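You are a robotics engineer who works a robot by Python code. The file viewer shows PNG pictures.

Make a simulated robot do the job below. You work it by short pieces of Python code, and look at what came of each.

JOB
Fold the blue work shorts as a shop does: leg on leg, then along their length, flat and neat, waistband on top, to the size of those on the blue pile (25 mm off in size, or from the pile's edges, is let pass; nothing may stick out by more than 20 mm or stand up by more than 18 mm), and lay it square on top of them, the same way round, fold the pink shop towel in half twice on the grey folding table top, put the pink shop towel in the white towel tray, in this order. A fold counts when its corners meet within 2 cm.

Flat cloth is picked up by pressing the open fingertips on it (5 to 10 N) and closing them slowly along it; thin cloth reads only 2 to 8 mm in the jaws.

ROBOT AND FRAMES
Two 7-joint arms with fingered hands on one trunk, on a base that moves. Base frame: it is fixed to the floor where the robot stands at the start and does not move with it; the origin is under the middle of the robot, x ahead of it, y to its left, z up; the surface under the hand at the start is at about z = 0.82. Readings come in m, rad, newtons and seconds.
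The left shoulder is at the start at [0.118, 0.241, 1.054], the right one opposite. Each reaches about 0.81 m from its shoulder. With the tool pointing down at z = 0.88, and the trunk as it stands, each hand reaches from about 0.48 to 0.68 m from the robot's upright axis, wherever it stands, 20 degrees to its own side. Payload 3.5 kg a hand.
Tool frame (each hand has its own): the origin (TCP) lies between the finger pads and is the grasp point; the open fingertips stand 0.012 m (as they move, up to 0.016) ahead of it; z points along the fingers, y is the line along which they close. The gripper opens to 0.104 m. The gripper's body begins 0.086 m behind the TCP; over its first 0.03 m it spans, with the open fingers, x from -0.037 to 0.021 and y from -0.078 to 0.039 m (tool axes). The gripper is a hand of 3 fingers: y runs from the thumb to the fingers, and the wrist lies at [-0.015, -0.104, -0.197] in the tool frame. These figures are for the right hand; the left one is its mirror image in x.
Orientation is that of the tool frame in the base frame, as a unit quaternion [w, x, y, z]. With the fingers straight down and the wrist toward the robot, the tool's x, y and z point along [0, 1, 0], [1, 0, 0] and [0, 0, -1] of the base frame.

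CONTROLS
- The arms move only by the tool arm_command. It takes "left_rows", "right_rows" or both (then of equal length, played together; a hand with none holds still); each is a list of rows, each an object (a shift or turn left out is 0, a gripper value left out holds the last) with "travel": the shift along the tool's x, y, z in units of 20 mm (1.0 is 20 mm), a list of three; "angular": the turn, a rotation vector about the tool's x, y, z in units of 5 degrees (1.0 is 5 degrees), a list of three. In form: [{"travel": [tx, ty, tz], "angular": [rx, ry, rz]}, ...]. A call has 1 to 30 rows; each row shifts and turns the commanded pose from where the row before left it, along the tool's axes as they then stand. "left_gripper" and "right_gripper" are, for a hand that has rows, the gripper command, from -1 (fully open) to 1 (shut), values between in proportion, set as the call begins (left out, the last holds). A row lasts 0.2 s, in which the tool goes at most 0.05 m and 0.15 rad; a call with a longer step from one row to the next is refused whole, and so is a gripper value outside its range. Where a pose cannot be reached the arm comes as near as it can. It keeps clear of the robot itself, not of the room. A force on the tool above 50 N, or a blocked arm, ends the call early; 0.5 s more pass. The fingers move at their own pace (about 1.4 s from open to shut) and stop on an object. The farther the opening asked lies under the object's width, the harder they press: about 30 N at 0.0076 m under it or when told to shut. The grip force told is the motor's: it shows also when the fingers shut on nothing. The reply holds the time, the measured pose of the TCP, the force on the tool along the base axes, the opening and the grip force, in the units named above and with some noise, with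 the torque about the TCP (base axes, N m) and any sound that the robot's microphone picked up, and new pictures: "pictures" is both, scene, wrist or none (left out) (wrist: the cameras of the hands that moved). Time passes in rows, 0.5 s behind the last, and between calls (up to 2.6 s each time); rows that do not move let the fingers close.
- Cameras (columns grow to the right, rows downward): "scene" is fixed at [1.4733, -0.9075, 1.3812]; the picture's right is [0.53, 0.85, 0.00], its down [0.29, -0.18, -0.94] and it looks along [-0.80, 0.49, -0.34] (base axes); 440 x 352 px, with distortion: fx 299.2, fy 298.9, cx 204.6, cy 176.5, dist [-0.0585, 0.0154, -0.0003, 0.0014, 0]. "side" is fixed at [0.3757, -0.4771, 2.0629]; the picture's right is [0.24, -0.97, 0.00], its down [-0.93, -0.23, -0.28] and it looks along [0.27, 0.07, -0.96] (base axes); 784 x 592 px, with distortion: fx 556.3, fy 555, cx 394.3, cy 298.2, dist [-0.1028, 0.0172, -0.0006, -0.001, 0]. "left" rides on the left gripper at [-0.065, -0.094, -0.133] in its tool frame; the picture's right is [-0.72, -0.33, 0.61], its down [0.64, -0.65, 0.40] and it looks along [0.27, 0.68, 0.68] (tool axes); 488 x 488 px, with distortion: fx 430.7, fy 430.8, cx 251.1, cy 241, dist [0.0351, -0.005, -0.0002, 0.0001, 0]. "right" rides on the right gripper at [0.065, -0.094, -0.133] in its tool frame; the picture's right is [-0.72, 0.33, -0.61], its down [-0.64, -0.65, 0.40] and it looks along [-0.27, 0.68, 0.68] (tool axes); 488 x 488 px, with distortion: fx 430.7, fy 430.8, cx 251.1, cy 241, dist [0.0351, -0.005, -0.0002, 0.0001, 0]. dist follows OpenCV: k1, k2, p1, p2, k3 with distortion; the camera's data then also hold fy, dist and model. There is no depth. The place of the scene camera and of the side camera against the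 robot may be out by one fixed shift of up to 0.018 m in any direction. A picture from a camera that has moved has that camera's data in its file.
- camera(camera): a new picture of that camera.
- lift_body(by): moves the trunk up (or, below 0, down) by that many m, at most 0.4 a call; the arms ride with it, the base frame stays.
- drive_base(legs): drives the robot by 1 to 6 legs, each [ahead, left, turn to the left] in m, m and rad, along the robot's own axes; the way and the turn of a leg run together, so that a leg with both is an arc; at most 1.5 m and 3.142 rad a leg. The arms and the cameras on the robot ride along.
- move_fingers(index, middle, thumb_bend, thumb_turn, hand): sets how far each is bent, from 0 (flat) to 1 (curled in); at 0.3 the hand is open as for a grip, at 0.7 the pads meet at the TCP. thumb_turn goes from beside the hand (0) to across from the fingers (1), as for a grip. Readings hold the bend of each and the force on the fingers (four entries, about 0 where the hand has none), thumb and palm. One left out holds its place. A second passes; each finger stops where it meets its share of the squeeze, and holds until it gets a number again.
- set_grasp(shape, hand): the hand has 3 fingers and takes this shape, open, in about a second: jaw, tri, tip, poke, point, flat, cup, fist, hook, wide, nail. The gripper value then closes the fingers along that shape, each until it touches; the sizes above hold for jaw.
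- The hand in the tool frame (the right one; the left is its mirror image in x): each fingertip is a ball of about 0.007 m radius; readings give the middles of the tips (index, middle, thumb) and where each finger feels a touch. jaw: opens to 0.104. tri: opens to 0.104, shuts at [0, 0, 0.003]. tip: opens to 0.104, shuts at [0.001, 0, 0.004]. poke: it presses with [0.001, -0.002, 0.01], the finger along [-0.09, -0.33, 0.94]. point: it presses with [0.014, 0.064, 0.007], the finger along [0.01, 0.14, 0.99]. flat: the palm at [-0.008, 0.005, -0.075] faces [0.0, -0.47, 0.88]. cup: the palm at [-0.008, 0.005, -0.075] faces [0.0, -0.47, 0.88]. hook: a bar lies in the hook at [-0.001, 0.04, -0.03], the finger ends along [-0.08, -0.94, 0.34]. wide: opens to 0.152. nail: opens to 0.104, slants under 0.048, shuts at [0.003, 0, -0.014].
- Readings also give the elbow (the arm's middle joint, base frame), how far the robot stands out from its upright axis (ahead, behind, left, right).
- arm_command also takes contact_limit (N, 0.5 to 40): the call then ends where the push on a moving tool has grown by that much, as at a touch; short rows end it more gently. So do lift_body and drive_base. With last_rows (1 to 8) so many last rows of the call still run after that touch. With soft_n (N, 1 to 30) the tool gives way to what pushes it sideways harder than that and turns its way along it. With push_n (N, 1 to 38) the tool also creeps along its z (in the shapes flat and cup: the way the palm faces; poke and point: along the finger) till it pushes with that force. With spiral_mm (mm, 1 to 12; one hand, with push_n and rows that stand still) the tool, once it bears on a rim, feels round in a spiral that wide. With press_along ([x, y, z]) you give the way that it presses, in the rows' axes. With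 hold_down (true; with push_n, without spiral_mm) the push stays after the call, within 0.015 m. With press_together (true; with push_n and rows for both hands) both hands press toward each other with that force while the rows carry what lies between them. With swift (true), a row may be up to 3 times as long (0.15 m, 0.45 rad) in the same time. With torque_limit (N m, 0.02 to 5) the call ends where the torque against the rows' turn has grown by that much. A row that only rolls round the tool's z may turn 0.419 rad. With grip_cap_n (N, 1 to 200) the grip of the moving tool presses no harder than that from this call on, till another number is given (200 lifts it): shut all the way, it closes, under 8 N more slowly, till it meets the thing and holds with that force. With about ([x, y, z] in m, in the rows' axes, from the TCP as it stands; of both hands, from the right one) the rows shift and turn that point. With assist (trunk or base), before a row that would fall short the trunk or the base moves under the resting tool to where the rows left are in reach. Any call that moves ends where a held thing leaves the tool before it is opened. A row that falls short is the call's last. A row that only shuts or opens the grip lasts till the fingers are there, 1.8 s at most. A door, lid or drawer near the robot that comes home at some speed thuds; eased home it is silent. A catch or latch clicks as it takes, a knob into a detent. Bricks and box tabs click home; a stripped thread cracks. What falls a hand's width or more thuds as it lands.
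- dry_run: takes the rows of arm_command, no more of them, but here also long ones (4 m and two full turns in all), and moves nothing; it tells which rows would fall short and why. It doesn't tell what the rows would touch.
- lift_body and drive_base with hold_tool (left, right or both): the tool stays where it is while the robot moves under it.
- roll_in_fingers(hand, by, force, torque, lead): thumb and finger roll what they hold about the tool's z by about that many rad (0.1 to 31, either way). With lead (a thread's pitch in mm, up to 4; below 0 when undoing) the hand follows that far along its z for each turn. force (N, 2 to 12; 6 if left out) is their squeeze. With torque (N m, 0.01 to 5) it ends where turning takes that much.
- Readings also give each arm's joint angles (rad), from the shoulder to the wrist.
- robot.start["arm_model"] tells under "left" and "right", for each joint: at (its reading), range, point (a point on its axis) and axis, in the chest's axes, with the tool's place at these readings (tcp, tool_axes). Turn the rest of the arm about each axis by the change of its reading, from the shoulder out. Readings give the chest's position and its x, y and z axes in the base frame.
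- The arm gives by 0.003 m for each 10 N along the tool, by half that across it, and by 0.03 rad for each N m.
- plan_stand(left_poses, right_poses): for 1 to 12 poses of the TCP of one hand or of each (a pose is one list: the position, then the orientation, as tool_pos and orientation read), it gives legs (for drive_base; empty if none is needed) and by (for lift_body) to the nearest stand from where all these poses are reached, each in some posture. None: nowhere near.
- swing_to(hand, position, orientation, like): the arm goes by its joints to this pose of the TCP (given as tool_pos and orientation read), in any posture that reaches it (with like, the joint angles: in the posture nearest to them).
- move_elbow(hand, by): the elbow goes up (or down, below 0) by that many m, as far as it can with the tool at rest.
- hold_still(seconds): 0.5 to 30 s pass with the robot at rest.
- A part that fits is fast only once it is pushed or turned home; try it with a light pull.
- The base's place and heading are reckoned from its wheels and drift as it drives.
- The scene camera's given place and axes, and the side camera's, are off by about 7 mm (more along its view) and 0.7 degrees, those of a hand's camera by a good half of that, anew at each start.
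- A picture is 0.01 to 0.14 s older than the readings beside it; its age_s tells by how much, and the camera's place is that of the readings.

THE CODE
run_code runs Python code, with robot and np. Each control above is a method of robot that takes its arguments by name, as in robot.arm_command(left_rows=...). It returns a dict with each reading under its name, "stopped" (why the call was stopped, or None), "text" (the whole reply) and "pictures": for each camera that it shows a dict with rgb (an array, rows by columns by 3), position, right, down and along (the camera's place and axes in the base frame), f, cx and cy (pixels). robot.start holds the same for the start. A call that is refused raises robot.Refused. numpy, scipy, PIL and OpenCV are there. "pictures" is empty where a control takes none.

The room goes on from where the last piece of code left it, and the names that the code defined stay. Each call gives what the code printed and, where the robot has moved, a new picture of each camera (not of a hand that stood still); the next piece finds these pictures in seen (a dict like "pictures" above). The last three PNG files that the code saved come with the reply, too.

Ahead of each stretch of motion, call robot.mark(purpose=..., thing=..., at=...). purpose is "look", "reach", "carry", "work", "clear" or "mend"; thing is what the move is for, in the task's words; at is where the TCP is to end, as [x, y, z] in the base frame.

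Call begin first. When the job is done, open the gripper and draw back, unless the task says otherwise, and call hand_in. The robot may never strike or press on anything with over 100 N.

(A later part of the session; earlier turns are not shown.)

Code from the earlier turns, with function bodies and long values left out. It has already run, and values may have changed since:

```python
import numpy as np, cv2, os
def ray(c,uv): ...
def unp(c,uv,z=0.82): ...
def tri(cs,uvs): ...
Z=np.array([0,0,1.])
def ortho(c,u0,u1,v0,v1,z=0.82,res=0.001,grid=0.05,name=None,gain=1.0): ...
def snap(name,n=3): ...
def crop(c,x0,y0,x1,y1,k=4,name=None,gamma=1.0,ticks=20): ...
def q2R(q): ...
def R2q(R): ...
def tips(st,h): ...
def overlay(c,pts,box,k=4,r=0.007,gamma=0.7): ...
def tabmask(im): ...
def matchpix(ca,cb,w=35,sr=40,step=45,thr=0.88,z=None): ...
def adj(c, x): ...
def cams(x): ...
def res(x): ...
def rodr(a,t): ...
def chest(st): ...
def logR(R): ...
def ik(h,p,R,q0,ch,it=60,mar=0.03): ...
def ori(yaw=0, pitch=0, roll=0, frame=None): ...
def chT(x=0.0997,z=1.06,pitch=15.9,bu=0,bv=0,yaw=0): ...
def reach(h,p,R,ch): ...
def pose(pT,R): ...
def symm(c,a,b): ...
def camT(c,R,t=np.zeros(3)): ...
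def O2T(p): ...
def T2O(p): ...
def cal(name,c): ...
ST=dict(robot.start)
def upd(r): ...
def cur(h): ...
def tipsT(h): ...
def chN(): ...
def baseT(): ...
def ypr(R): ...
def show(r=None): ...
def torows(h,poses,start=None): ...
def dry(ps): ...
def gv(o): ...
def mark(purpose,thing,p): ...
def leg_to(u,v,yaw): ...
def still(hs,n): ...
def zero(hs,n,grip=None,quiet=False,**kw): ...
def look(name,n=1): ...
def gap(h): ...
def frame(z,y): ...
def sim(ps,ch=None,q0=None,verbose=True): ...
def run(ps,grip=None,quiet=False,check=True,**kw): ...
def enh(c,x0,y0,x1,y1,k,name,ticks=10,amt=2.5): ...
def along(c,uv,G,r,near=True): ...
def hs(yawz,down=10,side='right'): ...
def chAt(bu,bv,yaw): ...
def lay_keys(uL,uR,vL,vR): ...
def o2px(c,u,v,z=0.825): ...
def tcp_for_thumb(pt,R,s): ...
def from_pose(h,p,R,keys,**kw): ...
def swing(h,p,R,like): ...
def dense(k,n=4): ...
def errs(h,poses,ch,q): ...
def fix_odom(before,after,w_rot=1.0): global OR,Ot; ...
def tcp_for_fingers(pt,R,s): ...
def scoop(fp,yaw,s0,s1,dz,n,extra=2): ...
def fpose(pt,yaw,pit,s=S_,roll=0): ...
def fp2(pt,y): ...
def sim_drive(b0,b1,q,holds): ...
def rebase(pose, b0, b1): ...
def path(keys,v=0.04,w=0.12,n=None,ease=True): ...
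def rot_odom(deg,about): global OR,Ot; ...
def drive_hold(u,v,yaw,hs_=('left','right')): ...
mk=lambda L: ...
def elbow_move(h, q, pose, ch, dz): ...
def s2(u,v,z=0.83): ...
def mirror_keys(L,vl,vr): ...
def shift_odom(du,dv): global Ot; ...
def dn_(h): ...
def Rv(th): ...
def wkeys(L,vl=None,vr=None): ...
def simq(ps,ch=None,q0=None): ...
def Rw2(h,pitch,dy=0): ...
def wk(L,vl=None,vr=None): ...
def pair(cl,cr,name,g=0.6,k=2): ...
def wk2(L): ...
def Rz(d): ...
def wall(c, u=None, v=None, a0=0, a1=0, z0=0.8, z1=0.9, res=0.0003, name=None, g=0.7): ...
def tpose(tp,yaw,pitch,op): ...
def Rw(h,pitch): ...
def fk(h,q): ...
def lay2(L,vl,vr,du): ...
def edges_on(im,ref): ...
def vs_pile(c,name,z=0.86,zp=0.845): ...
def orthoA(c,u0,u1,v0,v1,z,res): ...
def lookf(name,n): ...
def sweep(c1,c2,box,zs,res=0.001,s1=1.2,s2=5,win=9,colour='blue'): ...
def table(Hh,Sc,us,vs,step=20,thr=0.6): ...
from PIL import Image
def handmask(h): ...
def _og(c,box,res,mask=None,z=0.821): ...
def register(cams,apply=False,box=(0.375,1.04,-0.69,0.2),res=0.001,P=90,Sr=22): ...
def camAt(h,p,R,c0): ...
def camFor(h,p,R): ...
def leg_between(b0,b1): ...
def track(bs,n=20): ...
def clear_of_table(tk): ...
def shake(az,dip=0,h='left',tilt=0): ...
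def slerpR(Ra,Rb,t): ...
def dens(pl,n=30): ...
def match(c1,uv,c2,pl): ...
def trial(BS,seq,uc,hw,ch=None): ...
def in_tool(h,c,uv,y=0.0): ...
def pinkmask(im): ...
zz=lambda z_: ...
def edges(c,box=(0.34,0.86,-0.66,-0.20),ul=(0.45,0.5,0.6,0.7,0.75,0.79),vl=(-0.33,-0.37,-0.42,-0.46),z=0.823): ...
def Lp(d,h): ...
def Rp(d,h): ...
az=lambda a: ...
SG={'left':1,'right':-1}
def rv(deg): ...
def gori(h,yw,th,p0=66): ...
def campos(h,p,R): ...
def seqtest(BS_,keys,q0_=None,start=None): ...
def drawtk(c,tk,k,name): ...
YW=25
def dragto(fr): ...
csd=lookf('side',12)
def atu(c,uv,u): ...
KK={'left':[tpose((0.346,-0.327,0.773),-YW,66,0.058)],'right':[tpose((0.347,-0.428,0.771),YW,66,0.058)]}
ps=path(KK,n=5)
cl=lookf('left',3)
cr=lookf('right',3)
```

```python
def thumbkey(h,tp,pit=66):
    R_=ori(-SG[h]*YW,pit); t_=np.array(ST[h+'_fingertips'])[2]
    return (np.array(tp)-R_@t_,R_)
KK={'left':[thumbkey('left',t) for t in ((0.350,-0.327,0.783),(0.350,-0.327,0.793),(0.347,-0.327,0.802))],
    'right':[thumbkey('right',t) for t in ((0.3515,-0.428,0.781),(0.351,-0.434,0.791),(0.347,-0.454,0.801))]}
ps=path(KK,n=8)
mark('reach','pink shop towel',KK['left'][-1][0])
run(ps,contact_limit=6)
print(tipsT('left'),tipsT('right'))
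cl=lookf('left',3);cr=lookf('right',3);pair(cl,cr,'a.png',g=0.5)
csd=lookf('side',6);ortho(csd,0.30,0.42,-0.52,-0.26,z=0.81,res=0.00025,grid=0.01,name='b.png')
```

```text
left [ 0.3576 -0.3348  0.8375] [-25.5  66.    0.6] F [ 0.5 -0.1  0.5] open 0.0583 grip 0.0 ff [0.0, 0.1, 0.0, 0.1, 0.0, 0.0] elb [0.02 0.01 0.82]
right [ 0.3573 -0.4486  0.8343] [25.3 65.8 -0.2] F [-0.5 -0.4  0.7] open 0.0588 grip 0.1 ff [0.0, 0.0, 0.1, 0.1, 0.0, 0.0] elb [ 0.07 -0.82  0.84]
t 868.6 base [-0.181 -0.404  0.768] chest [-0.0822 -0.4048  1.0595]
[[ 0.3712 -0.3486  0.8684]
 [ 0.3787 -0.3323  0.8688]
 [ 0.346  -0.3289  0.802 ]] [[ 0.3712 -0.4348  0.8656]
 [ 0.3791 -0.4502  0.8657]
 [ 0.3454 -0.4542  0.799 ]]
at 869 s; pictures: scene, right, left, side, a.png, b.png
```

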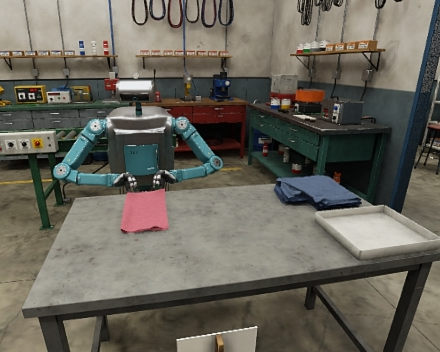

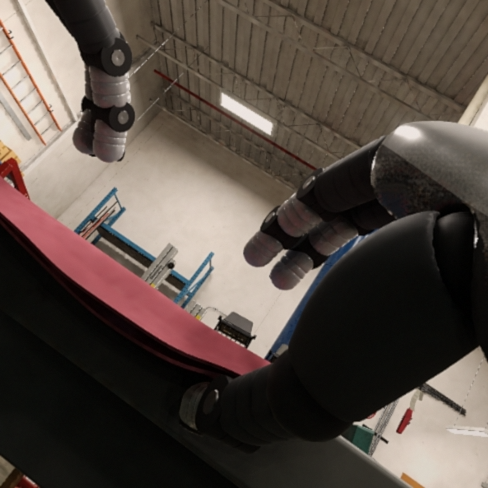

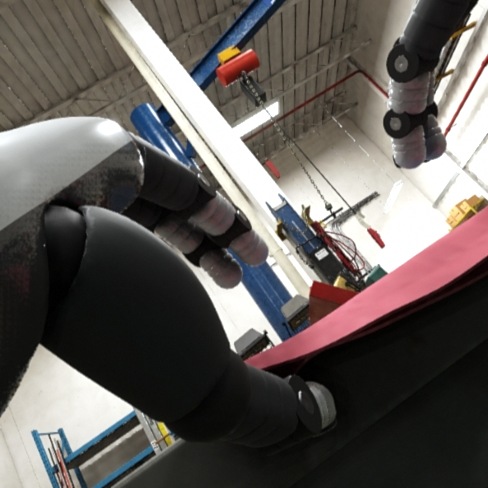

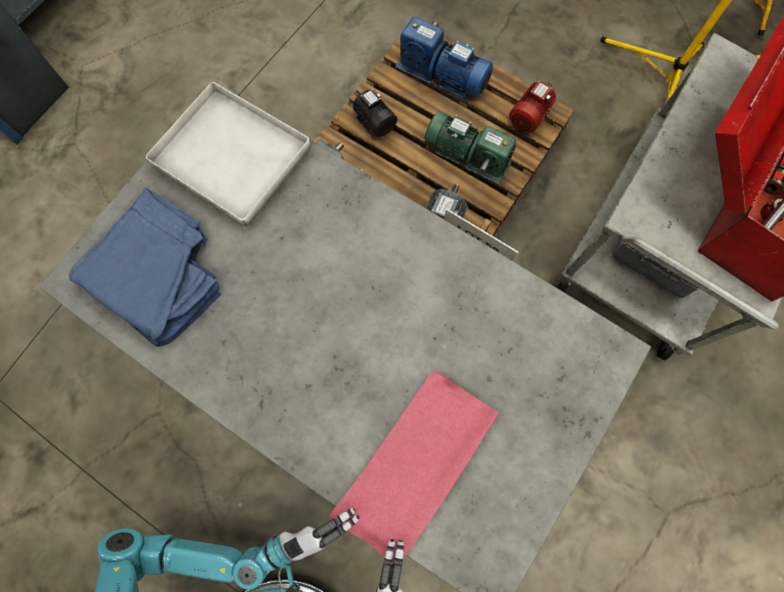

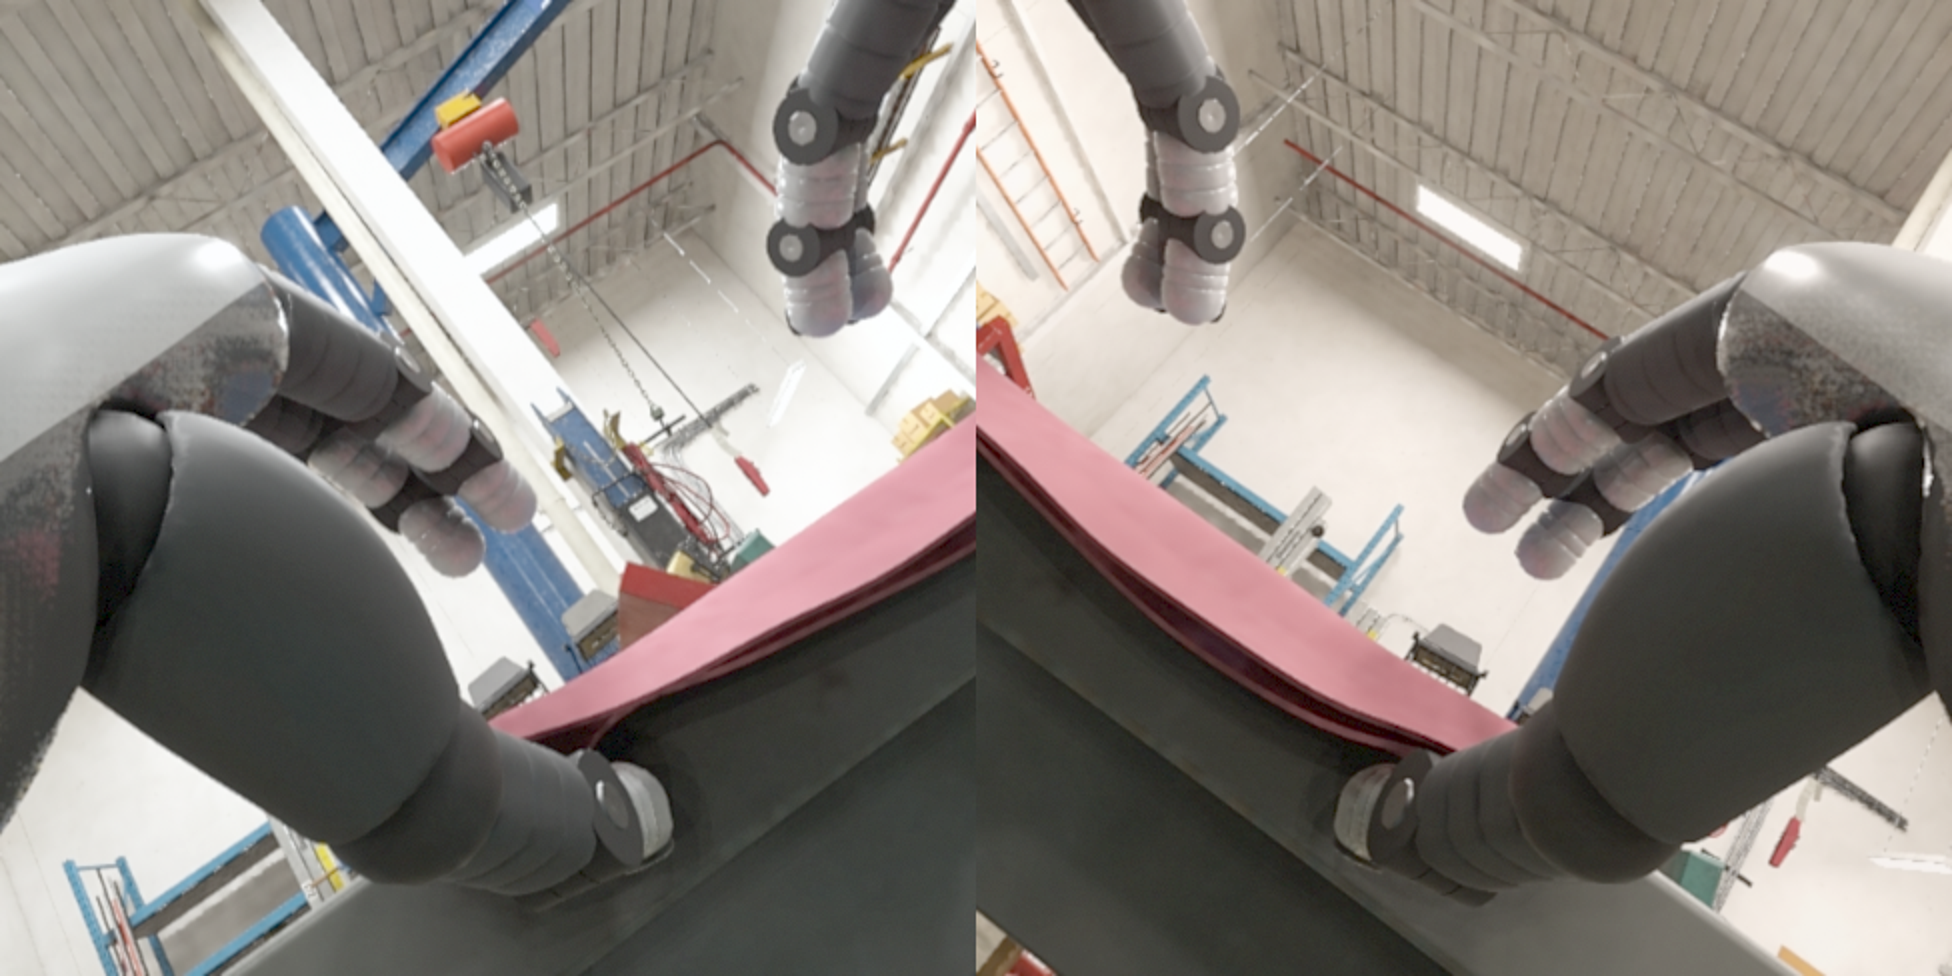

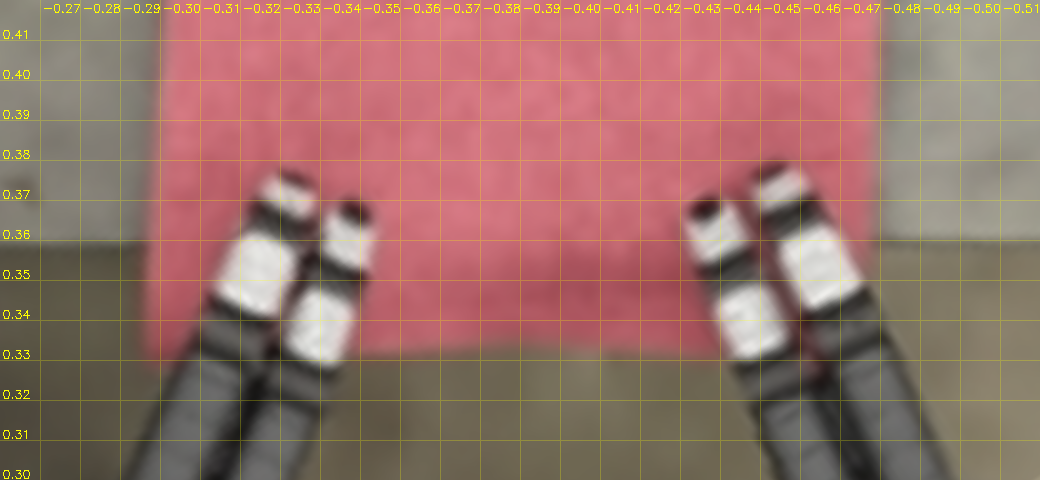

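```python
TV={'left':-0.327,'right':-0.455}
KK={h:[tpose((0.3415,TV[h],0.808),-SG[h]*YW,66,0.024)] for h in SG}
mark('work','pink shop towel',KK['left'][0][0])
run(path(KK,n=3,ease=False),grip={h:gv(0.024) for h in SG},quiet=True)
KK={h:[(np.array([0.342,TV[h]-SG[h]*0.001,0.821]),ori(-SG[h]*YW,66))] for h in SG}
ps=path(KK,n=2,ease=False); ps={h:ps[h]+[ps[h][-1]]*3 for h in ps}
run(ps,grip={h:1 for h in SG})
print(gap('left'),gap('right'),tipsT('left'),tipsT('right'))
cl=lookf('left',3);cr=lookf('right',3);pair(cl,cr,'a.png',g=0.5)
csd=lookf('side',6);ortho(csd,0.30,0.42,-0.52,-0.26,z=0.82,res=0.00025,grid=0.01,name='b.png')
```

```text
left [ 0.341  -0.3275  0.8222] [-24.8  66.1  -0.2] F [-0.  -1.   0.3] open 0.0 grip 29.8 ff [0.0, 0.0, 0.0, 0.0, 0.0, 0.0] elb [0.   0.02 0.82]
right [ 0.3431 -0.4532  0.8209] [26.1 66.2 -1.2] F [-0.8 -0.4 -0.2] open 0.0 grip 30.2 ff [0.0, 0.1, 0.0, 0.0, 0.0, 0.1] elb [ 0.06 -0.82  0.84]
t 871.4 base [-0.181 -0.404  0.768] chest [-0.0822 -0.4048  1.0595]
[0.0132 0.0139] [0.0124 0.0122] [[ 0.343  -0.3349  0.8227]
 [ 0.3511 -0.3201  0.8229]
 [ 0.3416 -0.328   0.8101]] [[ 0.3455 -0.4449  0.8221]
 [ 0.3533 -0.4608  0.8218]
 [ 0.3433 -0.4517  0.8107]]
at 872 s; pictures: scene, right, left, side, a.png, b.png
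```

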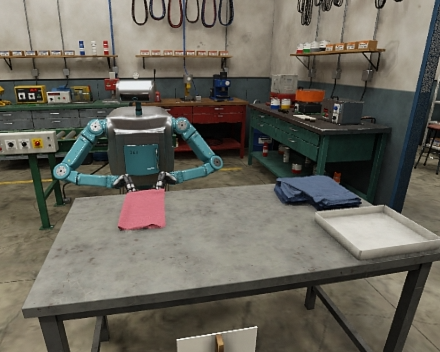

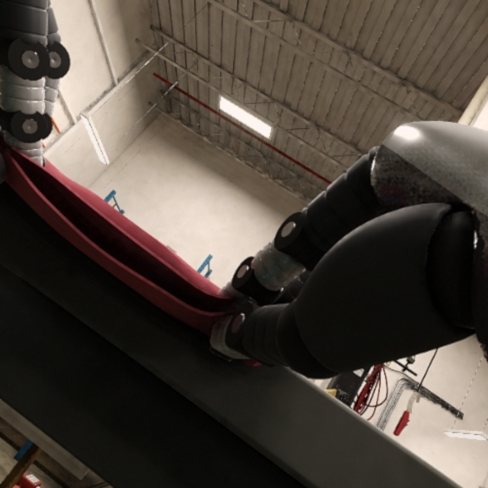

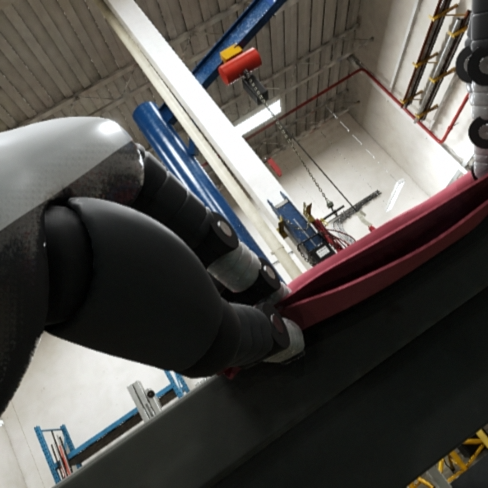

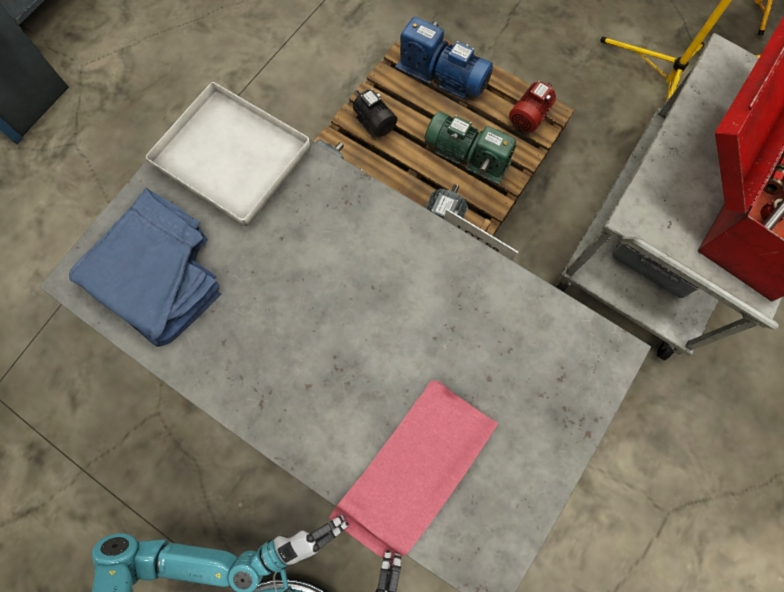

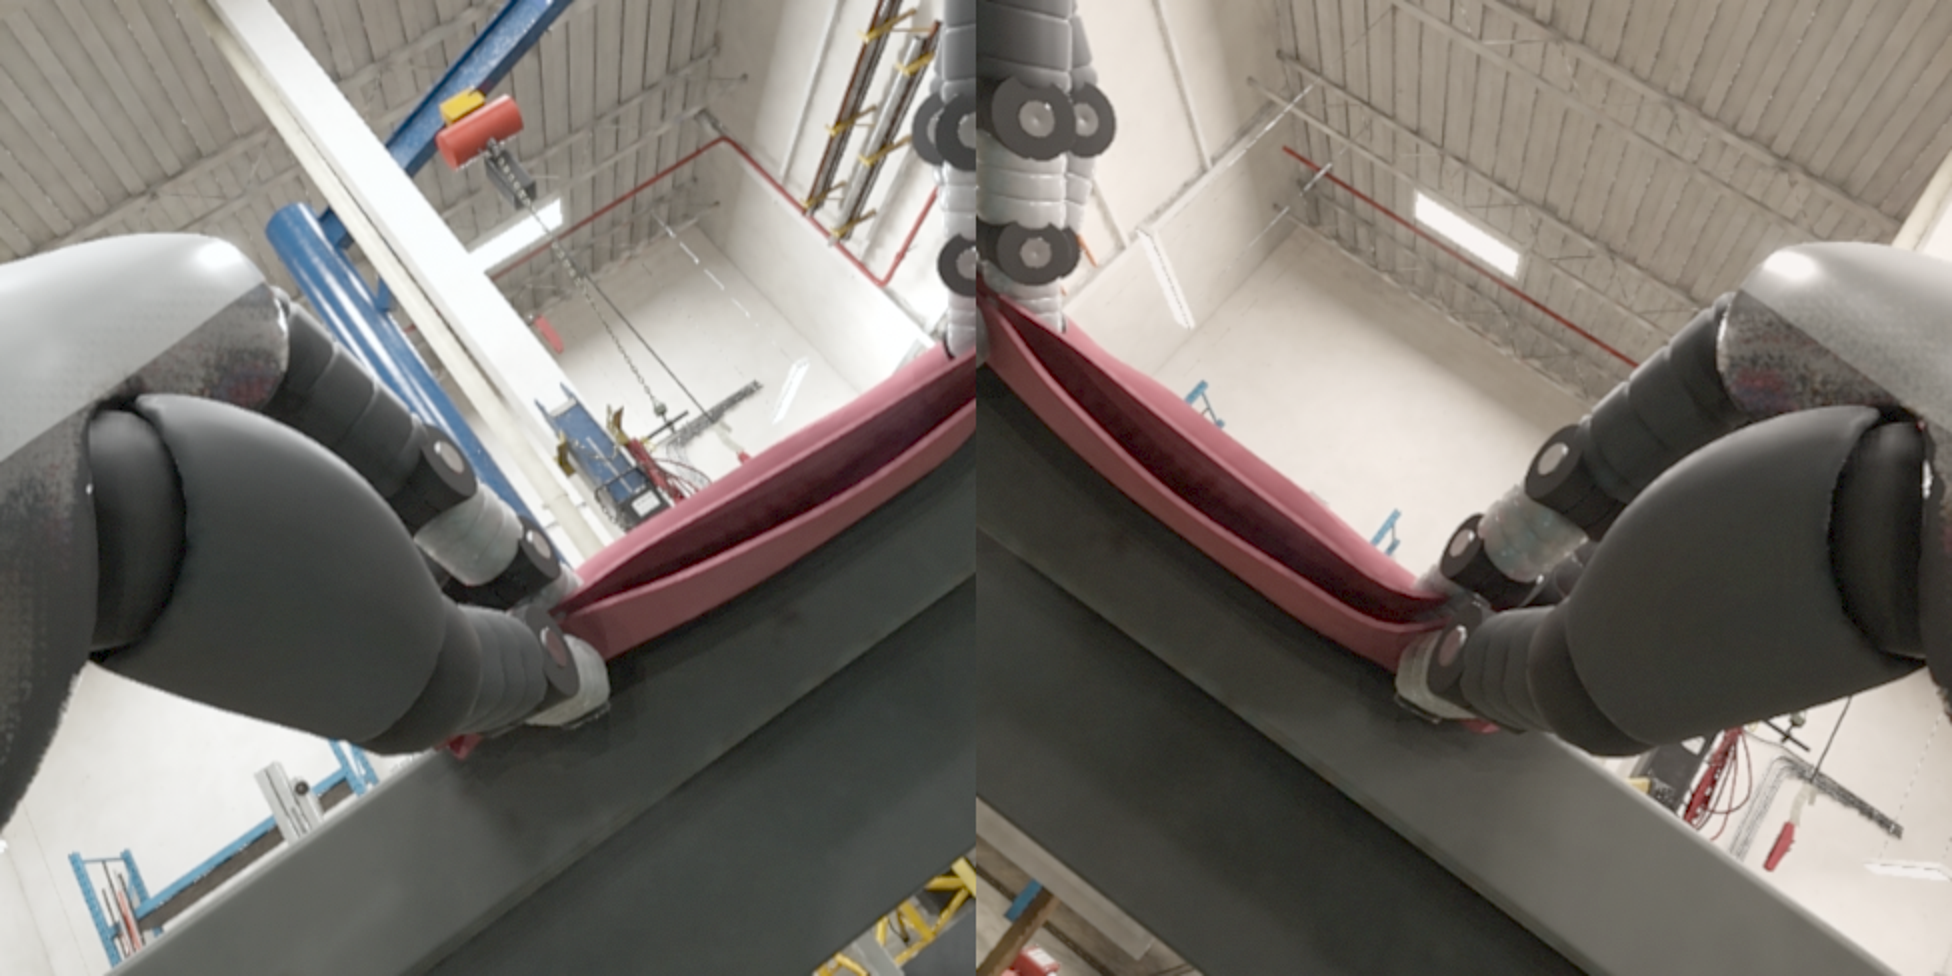

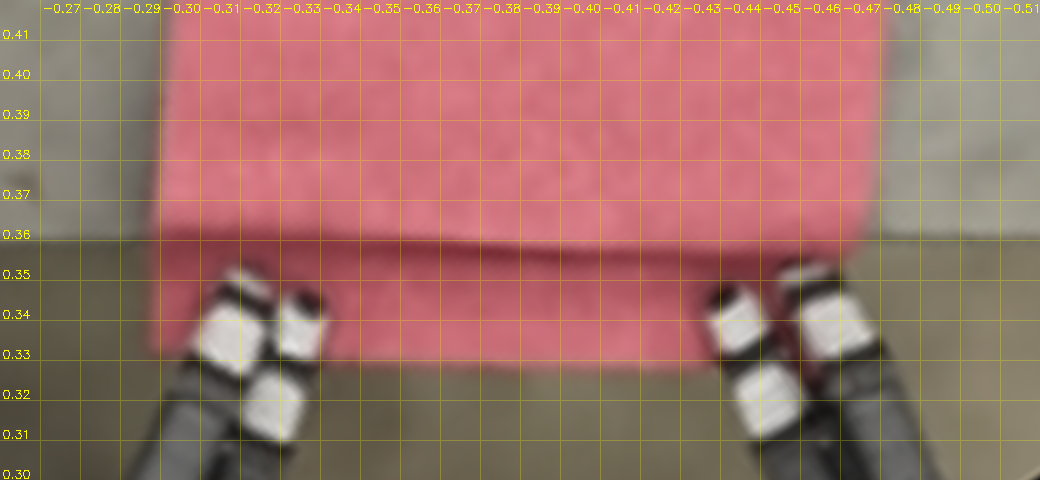

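```python
ortho(csd,0.28,0.80,-0.56,-0.2,z=0.823,res=0.0007,name='a.png'); edges(csd,box=(0.3,0.86,-0.66,-0.2),ul=(0.38,0.4,0.45,0.5,0.6,0.65,0.69),vl=(-0.33,-0.35,-0.37,-0.39,-0.42,-0.46,-0.48))
print(ST['left_fingertips'],ST['right_fingertips'],ST['left_bend'],ST['right_bend'])
cs=lookf('scene',10); crop(cs,100,165,190,245,k=10,name='b.png')
```

```text
u 0.38 v from -0.2995 to -0.478 w 0.1785
u 0.4 v from -0.3015 to -0.48 w 0.1785
u 0.45 v from -0.3065 to -0.4835 w 0.177
u 0.5 v from -0.31 to -0.487 w 0.177
u 0.6 v from -0.3145 to -0.4915 w 0.177
u 0.65 v from -0.317 to -0.493 w 0.176
u 0.69 v from -0.318 to -0.494 w 0.176
v -0.33 u from 0.348 to 0.7055 l 0.3575
v -0.35 u from 0.33 to 0.7055 l 0.3755
v -0.37 u from 0.329 to 0.7035 l 0.3745
v -0.39 u from 0.3285 to 0.703 l 0.3745
v -0.42 u from 0.3285 to 0.702 l 0.3735
v -0.46 u from 0.356 to 0.7005 l 0.3445
v -0.48 u from 0.399 to 0.701 l 0.302
[[-0.0059, 0.0024, 0.0043], [0.0109, 0.0031, 0.0052], [-0.0002, -0.0108, 0.0056]] [[0.0065, 0.0034, 0.0047], [-0.0112, 0.0032, 0.0052], [0.0013, -0.009, 0.0049]] [0.69, 0.7, 0.7, 1.0] [0.69, 0.7, 0.7, 1.0]
at 872 s; pictures: a.png, b.png
```

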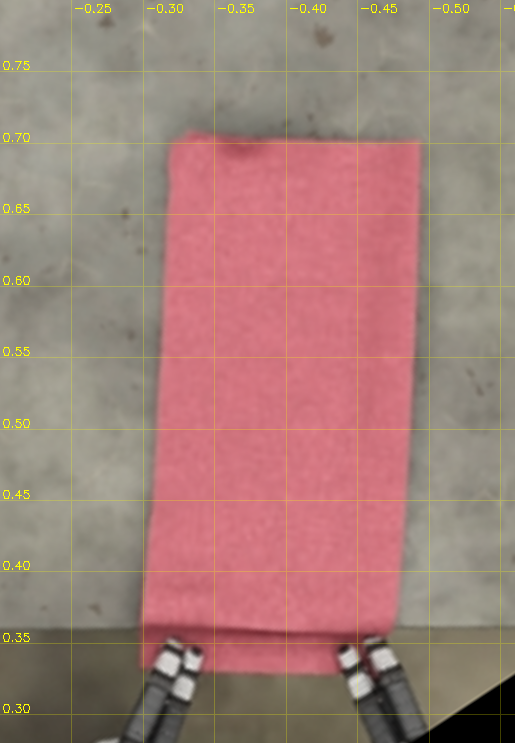

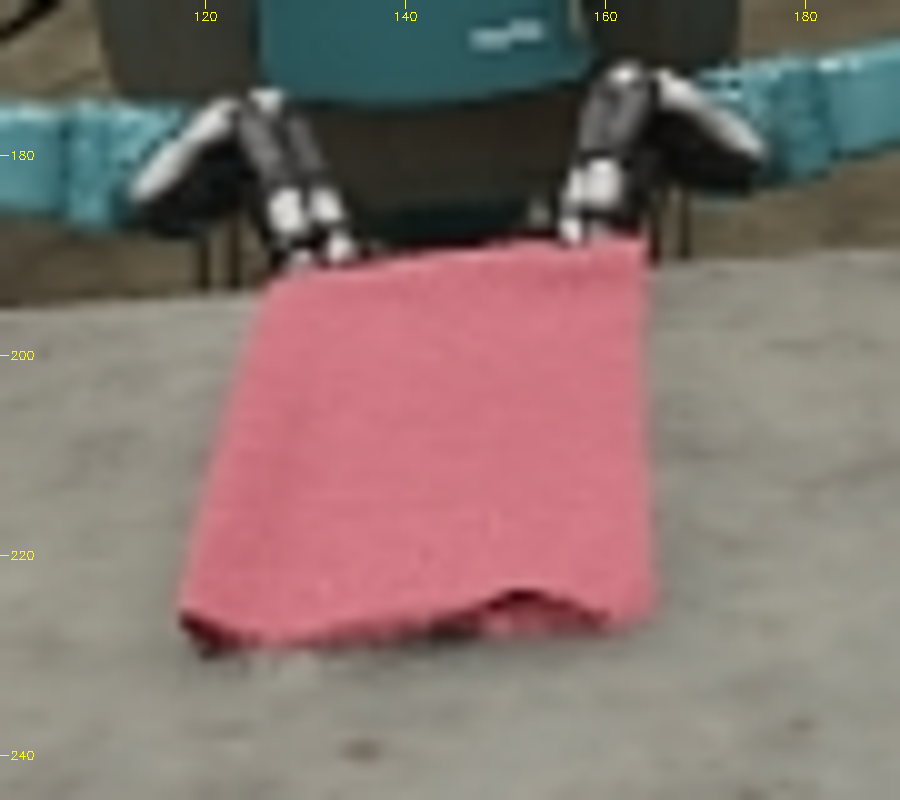

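```python
from scipy.optimize import minimize
def elast(Lg,cb,d,h,ang,th0=None,N=70,t=0.004):
    # far end at x=0, cloth runs to -x, ends at the grip (-d,h); ang: direction of the cloth's run at the grip (deg; 180 = toward robot, 90 = up, 0 = away)
    ds=Lg/N
    if th0 is None:
        k=int(N*(1-np.hypot(h,max(Lg/2-d,0))/Lg)); th0=np.r_[np.full(k,np.pi),np.full(N-k,np.arctan2(h,(k*ds-d)))]
        th0=np.convolve(np.r_[[th0[0]]*3,th0,[th0[-1]]*3],np.ones(7)/7,'valid')
    Kp=3e3;Kf=3e4
    def E(th):
        cx=np.cumsum(np.cos(th))*ds; cz=np.cumsum(np.sin(th))*ds
        dth=np.diff(np.r_[th,np.radians(ang)])
        pen=np.minimum(cz,0)
        e=cb**3/2*np.sum(dth**2)/ds+np.sum(cz)*ds+Kp/2*((cx[-1]+d)**2+(cz[-1]-h)**2)+Kf/2*np.sum(pen**2)*ds
        gz=ds+Kf*pen*ds; gz[-1]+=Kp*(cz[-1]-h); Gz=np.cumsum(gz[::-1])[::-1]; Gx=Kp*(cx[-1]+d)
        g=(-np.sin(th)*Gx+np.cos(th)*Gz)*ds
        g+=cb**3/ds*(np.r_[0,dth[:-1]]-dth)
        return e*1e4,g*1e4
    r_=minimize(E,th0,jac=True,method='L-BFGS-B',options=dict(maxiter=6000,maxfun=8000,ftol=1e-14,gtol=1e-7))
    th=r_.x; cx=np.cumsum(np.cos(th))*ds; cz=np.cumsum(np.sin(th))*ds
    i=np.argmin(cx); up=cz[i:]; 
    # lowest point of the upper branch after the loop's top
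    dz_=np.diff(up); j=np.where((dz_[:-1]<0)&(dz_[1:]>=0))[0]
    low=up[j[0]+1] if len(j) else np.nan
    return dict(th=th,x=cx,z=cz,sfold=(i+1)*ds,xr=cx[i],zr=cz[i],low=low,Fx=-Kp*(cx[-1]+d))
for cb in (0.015,):
  for Lg,L in ((0.377,0.395),):
    for off_ in (-0.02,0,0.02,0.04):
        th=None; out_=[]
        for d_ in np.arange(0.18,0.03,-0.02):
            o_=elast(Lg,cb,d_,d_+off_,80,th); th=o_['th']
            out_.append('d%.2f s%.3f xr%.3f low%.3f F%.3f'%(d_,o_['sfold'],o_['xr'],o_['low'],o_['Fx']))
        print('h-d',off_); print('\n'.join(out_))
```

```text
h-d -0.02
d0.18 s0.226 xr-0.216 lownan F0.013
d0.16 s0.226 xr-0.219 lownan F0.013
d0.14 s0.205 xr-0.199 low-0.000 F-0.001
d0.12 s0.205 xr-0.200 low-0.000 F0.000
d0.10 s0.205 xr-0.200 low-0.000 F-0.000
d0.08 s0.205 xr-0.200 low-0.000 F-0.000
d0.06 s0.205 xr-0.200 low-0.000 F-0.000
d0.04 s0.205 xr-0.198 low-0.000 F0.001
h-d 0
d0.18 s0.210 xr-0.202 lownan F0.010
d0.16 s0.215 xr-0.210 lownan F0.014
d0.14 s0.210 xr-0.206 lownan F0.009
d0.12 s0.194 xr-0.189 low-0.000 F-0.000
d0.10 s0.194 xr-0.190 low-0.000 F-0.000
d0.08 s0.194 xr-0.190 low-0.000 F-0.000
d0.06 s0.194 xr-0.190 low-0.000 F-0.000
d0.04 s0.194 xr-0.190 low-0.000 F-0.000
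h-d 0.02
d0.18 s0.205 xr-0.187 lownan F0.004
d0.16 s0.205 xr-0.197 lownan F0.013
d0.14 s0.205 xr-0.201 lownan F0.014
d0.12 s0.183 xr-0.178 low-0.000 F-0.002
d0.10 s0.183 xr-0.180 low-0.000 F-0.001
d0.08 s0.183 xr-0.180 low-0.000 F-0.001
d0.06 s0.183 xr-0.180 low-0.000 F-0.001
d0.04 s0.183 xr-0.180 low-0.000 F-0.001
h-d 0.04
d0.18 s0.372 xr-0.180 lownan F-0.005
d0.16 s0.194 xr-0.182 lownan F0.010
d0.14 s0.194 xr-0.190 lownan F0.014
d0.12 s0.189 xr-0.185 lownan F0.008
d0.10 s0.172 xr-0.169 low-0.000 F-0.001
d0.08 s0.172 xr-0.170 low-0.000 F-0.001
d0.06 s0.172 xr-0.170 low-0.000 F-0.001
d0.04 s0.172 xr-0.170 low-0.000 F-0.001
at 872 s; pictures: none, as the robot has not moved
```

```python
G0={h:cur(h) for h in SG}
def fkey(h,u,z,th,dv,yaw=-2.0):
    return (np.array([u+SG[h]*0.063*np.sin(np.radians(-yaw)),{'left':-0.3272,'right':-0.4538}[h]+dv,z]),rodr(Z,np.radians(yaw))@gori(h,YW,th))
KK={h:[fkey(h,0.352,0.850,4,0,-0.5),fkey(h,0.415,0.925,30,-0.005,-1.5),fkey(h,0.485,0.995,56,-0.010),fkey(h,0.512,1.012,62,-0.012)] for h in SG}
ps=path(KK,v=0.018,w=0.08)
print(len(ps['left'])); q_,t_=simq(ps); print(t_)
qq,w_=sim_drive(baseT(),(0.0,-0.404,0),q_,{h:KK[h][-1] for h in SG}); print('drive',w_,{h:qq[h].round(2) for h in SG})
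seqtest((0.0,-0.404,0),[('mid',{h:fkey(h,0.6,0.93,72,-0.015) for h in SG}),('end',{h:fkey(h,0.69,0.84,84,-0.018) for h in SG})],q0_=qq,start={h:KK[h][-1] for h in SG})
mark('work','pink shop towel',KK['left'][-1][0])
run(ps)
cl=lookf('left',3);cr=lookf('right',3);pair(cl,cr,'a.png',g=0.6)
csd=lookf('side',6);ortho(csd,0.30,0.80,-0.60,-0.2,z=0.823,res=0.0007,name='b.png')
cs=lookf('scene',6); crop(cs,100,125,190,245,k=8,name='c.png')
```

```text
16
sim left err 0.0 lowest joint over table 1.064 q [ 1.81  0.4  -1.05  1.28  1.23 -1.22  0.71] elbow [ 0.22 -0.07  1.06]
sim right err 0.0 lowest joint over table 1.068 q [ 1.78  0.44 -1.02  1.39  1.13 -1.28  0.85] elbow [ 0.23 -0.75  1.05]

drive 5.1700735889757953e-05 {'left': array([ 1.75,  0.7 , -0.99,  2.14,  1.21, -1.44,  1.27]), 'right': array([ 1.73,  0.66, -0.96,  2.18,  1.15, -1.53,  1.36])}
mid      | l e0.000 q[1.6, 0.6, -1.1, 1.7, 1.2, -1.3, 1.0] el[0.38, -0.02, 1.01] | r e0.000 q[1.6, 0.6, -1.0, 1.8, 1.2, -1.3, 1.1] el[0.38, -0.79, 1.0] camsep 0.144
end      | l e0.000 q[1.6, 0.2, -1.1, 0.9, 1.4, -1.2, 0.5] el[0.41, -0.12, 1.0] | r e0.000 q[1.6, 0.3, -1.1, 1.0, 1.3, -1.2, 0.6] el[0.4, -0.71, 0.99] camsep 0.144
left [ 0.5144 -0.3388  1.013 ] [-12.    6.1 -22.1] F [ 0.2 -1.  -0.3] open 0.0 grip 30.5 ff [0.0, 0.0, 0.0, 0.0, 0.0, 0.0] elb [ 0.22 -0.07  1.05]
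right [ 0.5088 -0.4644  1.0123] [ 7.9  6.  22.2] F [ 0.4  2.4 -0.6] open 0.0 grip 29.7 ff [0.0, 0.1, 0.0, 0.0, 0.1, 0.1] elb [ 0.23 -0.74  1.05]
t 876.0 base [-0.182 -0.405  0.94 ] chest [-0.0828 -0.405   1.058 ]
at 876 s; pictures: scene, right, left, side, a.png, b.png, c.png
```

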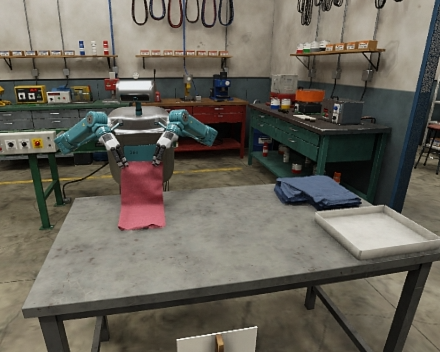

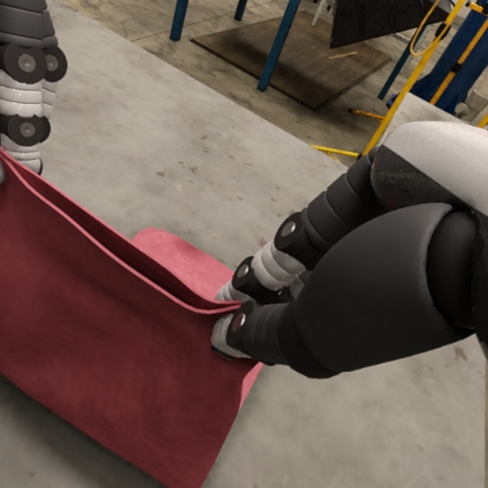

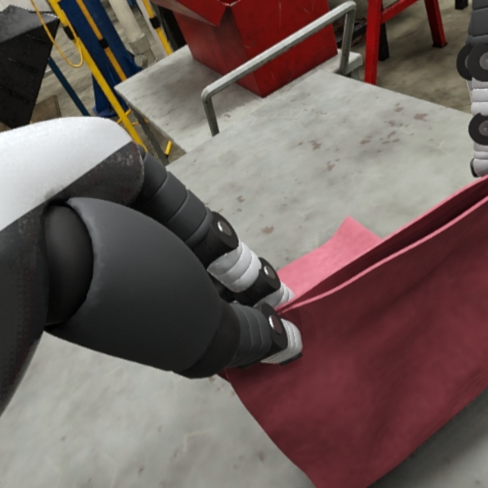

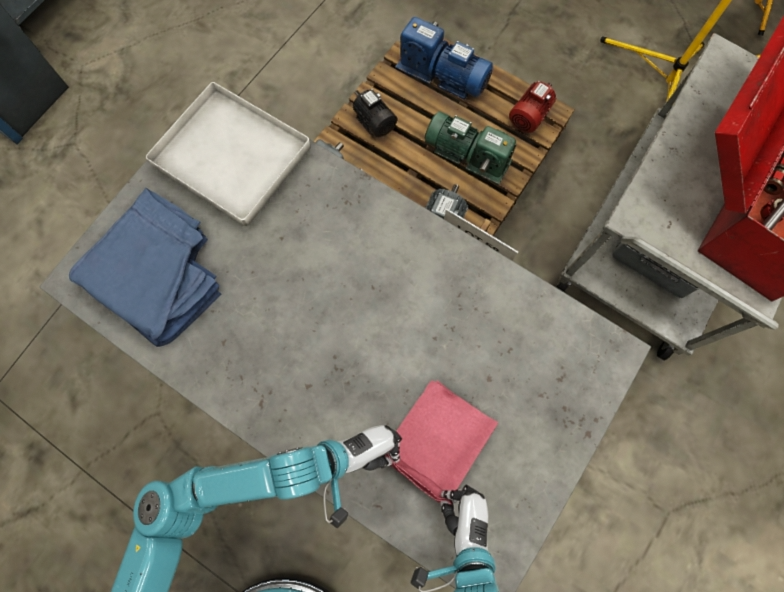

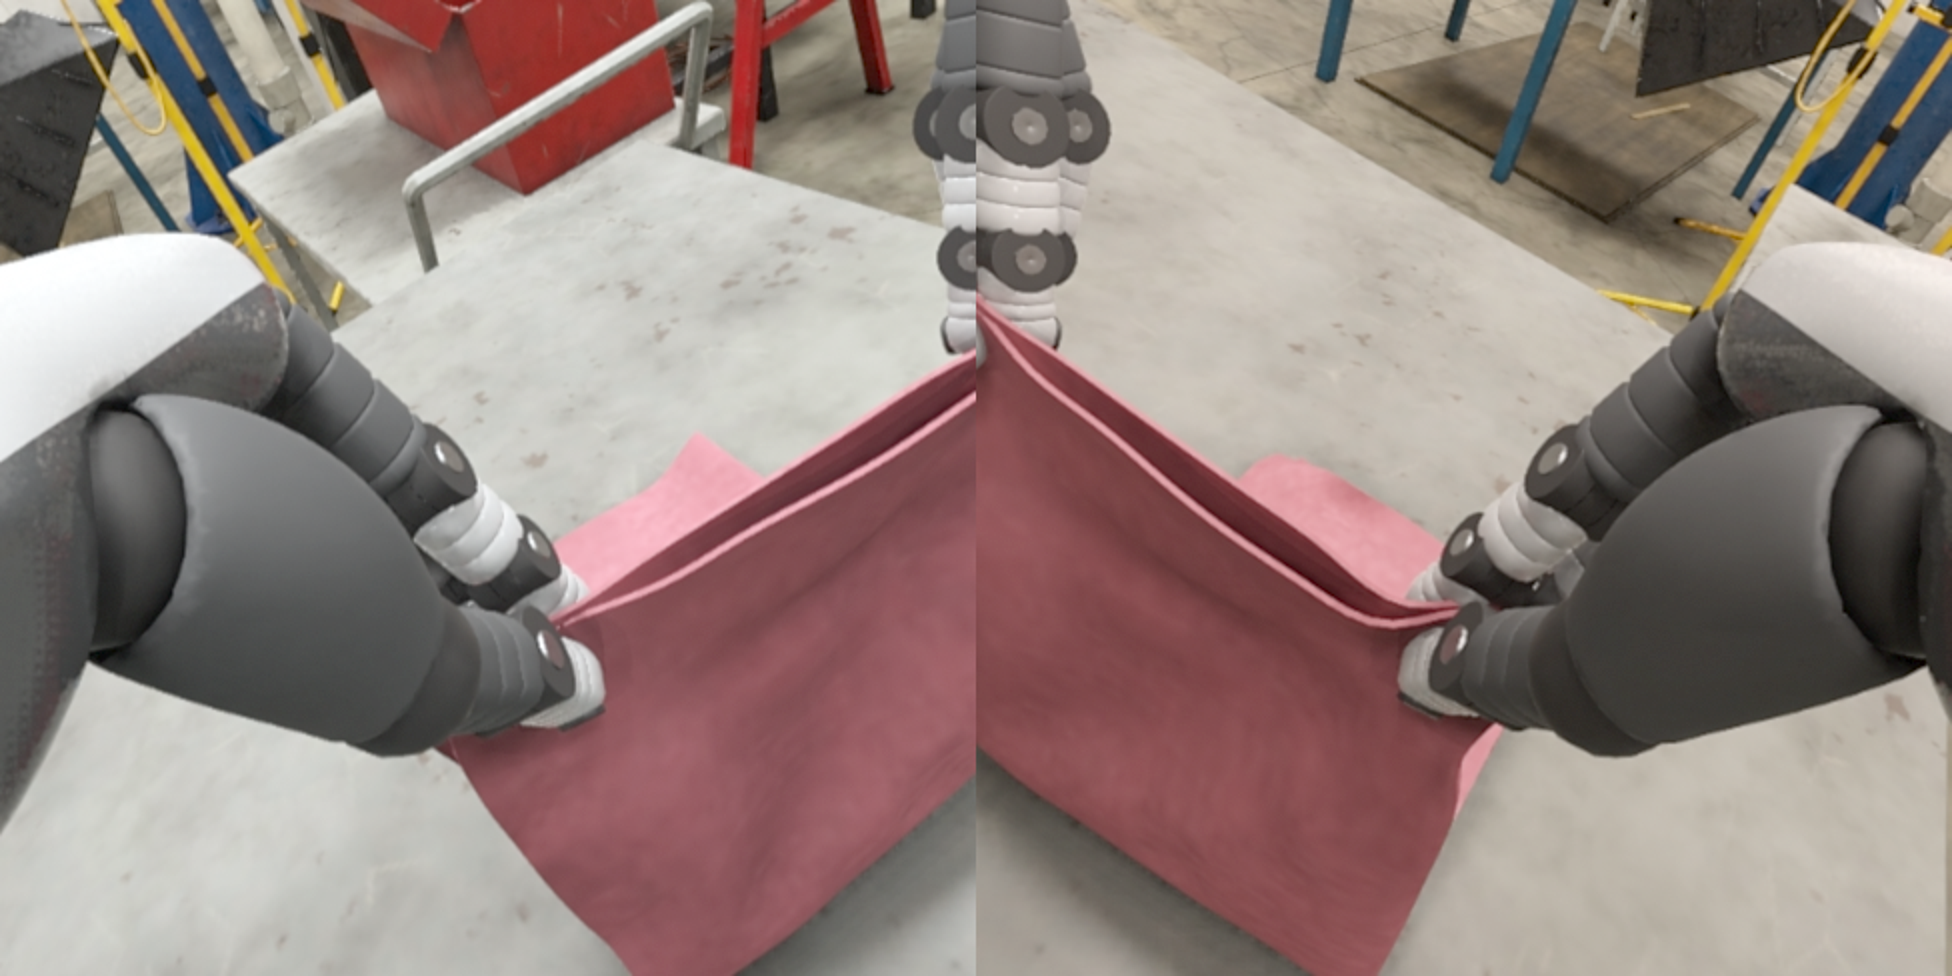

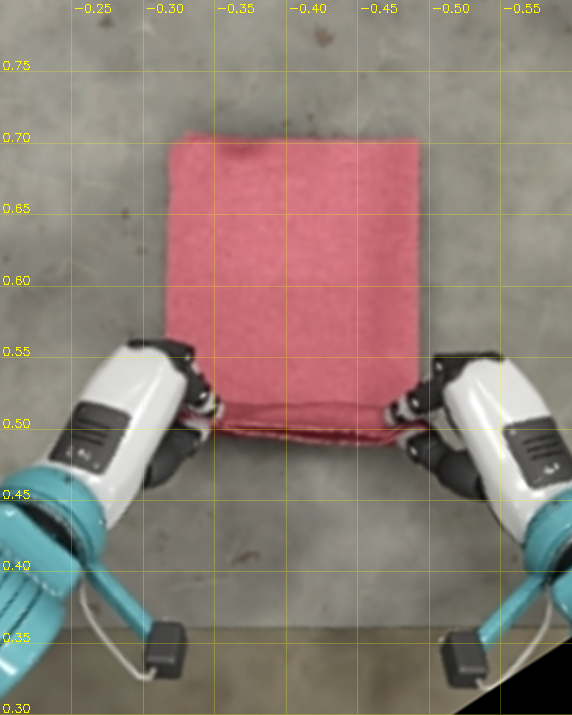

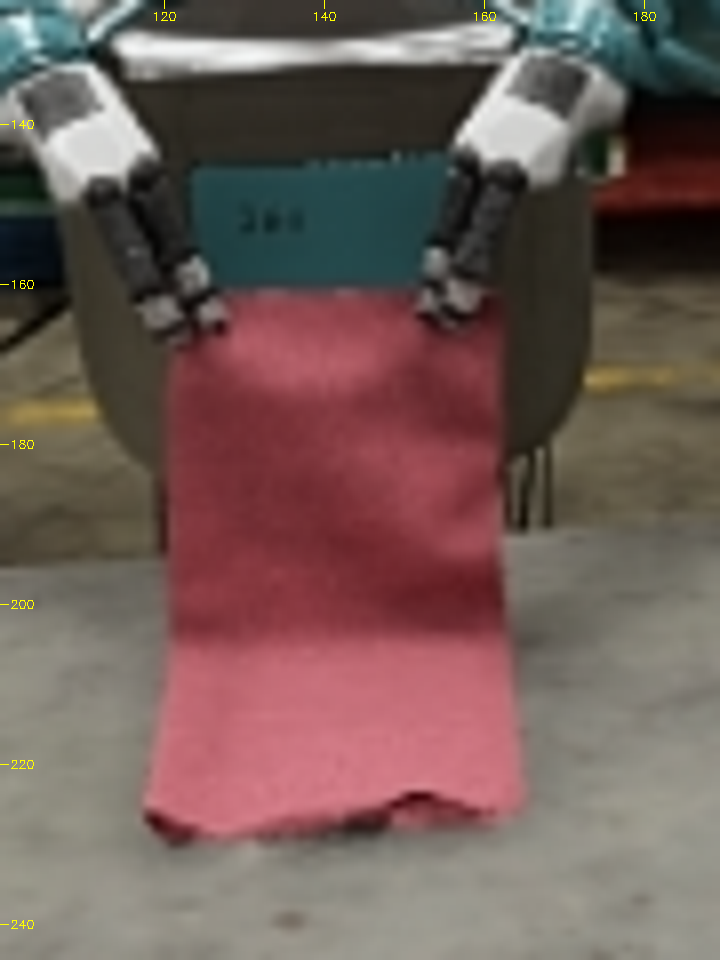

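```python
csd=lookf('side',10); cl=lookf('left',4);cr=lookf('right',4)
def edge_pt(cw,uv,zs=np.arange(0.99,1.05,0.005)):
    return [unp(cw,np.array([uv]),z_)[0].round(4).tolist() for z_ in zs]
ims=[ortho(c,0.47,0.55,-0.50,-0.30,z=z_,res=0.0003,grid=0.01) for z_ in (1.015,1.025) for c in (csd,cl,cr)]
Image.fromarray(np.vstack([np.hstack(ims[:3]),np.hstack(ims[3:])])).save('a.png')
print(tipsT('left'),tipsT('right'),cl['position'],cr['position'])
```

```text
[[ 0.5155 -0.3462  1.0115]
 [ 0.5197 -0.3334  1.0063]
 [ 0.5056 -0.338   1.0086]] [[ 0.5113 -0.4562  1.0108]
 [ 0.5109 -0.4745  1.005 ]
 [ 0.5014 -0.4629  1.0086]] [ 0.4042 -0.3245  1.1436] [ 0.3978 -0.4684  1.1456]
at 876 s; pictures: none, as the robot has not moved
```

View a.png

```text
The path a.png is not an absolute path, it should start with `/`. Maybe you meant /a.png?
```

```python
ims=[ortho(c,0.47,0.55,-0.50,-0.30,z=z_,res=0.00033,grid=0.01) for z_ in (1.015,1.025) for c in (csd,cl,cr)]
Image.fromarray(np.vstack([np.hstack(ims[:3]),np.hstack(ims[3:])])).save('b.png')
```

```text
at 876 s; pictures: b.png
```

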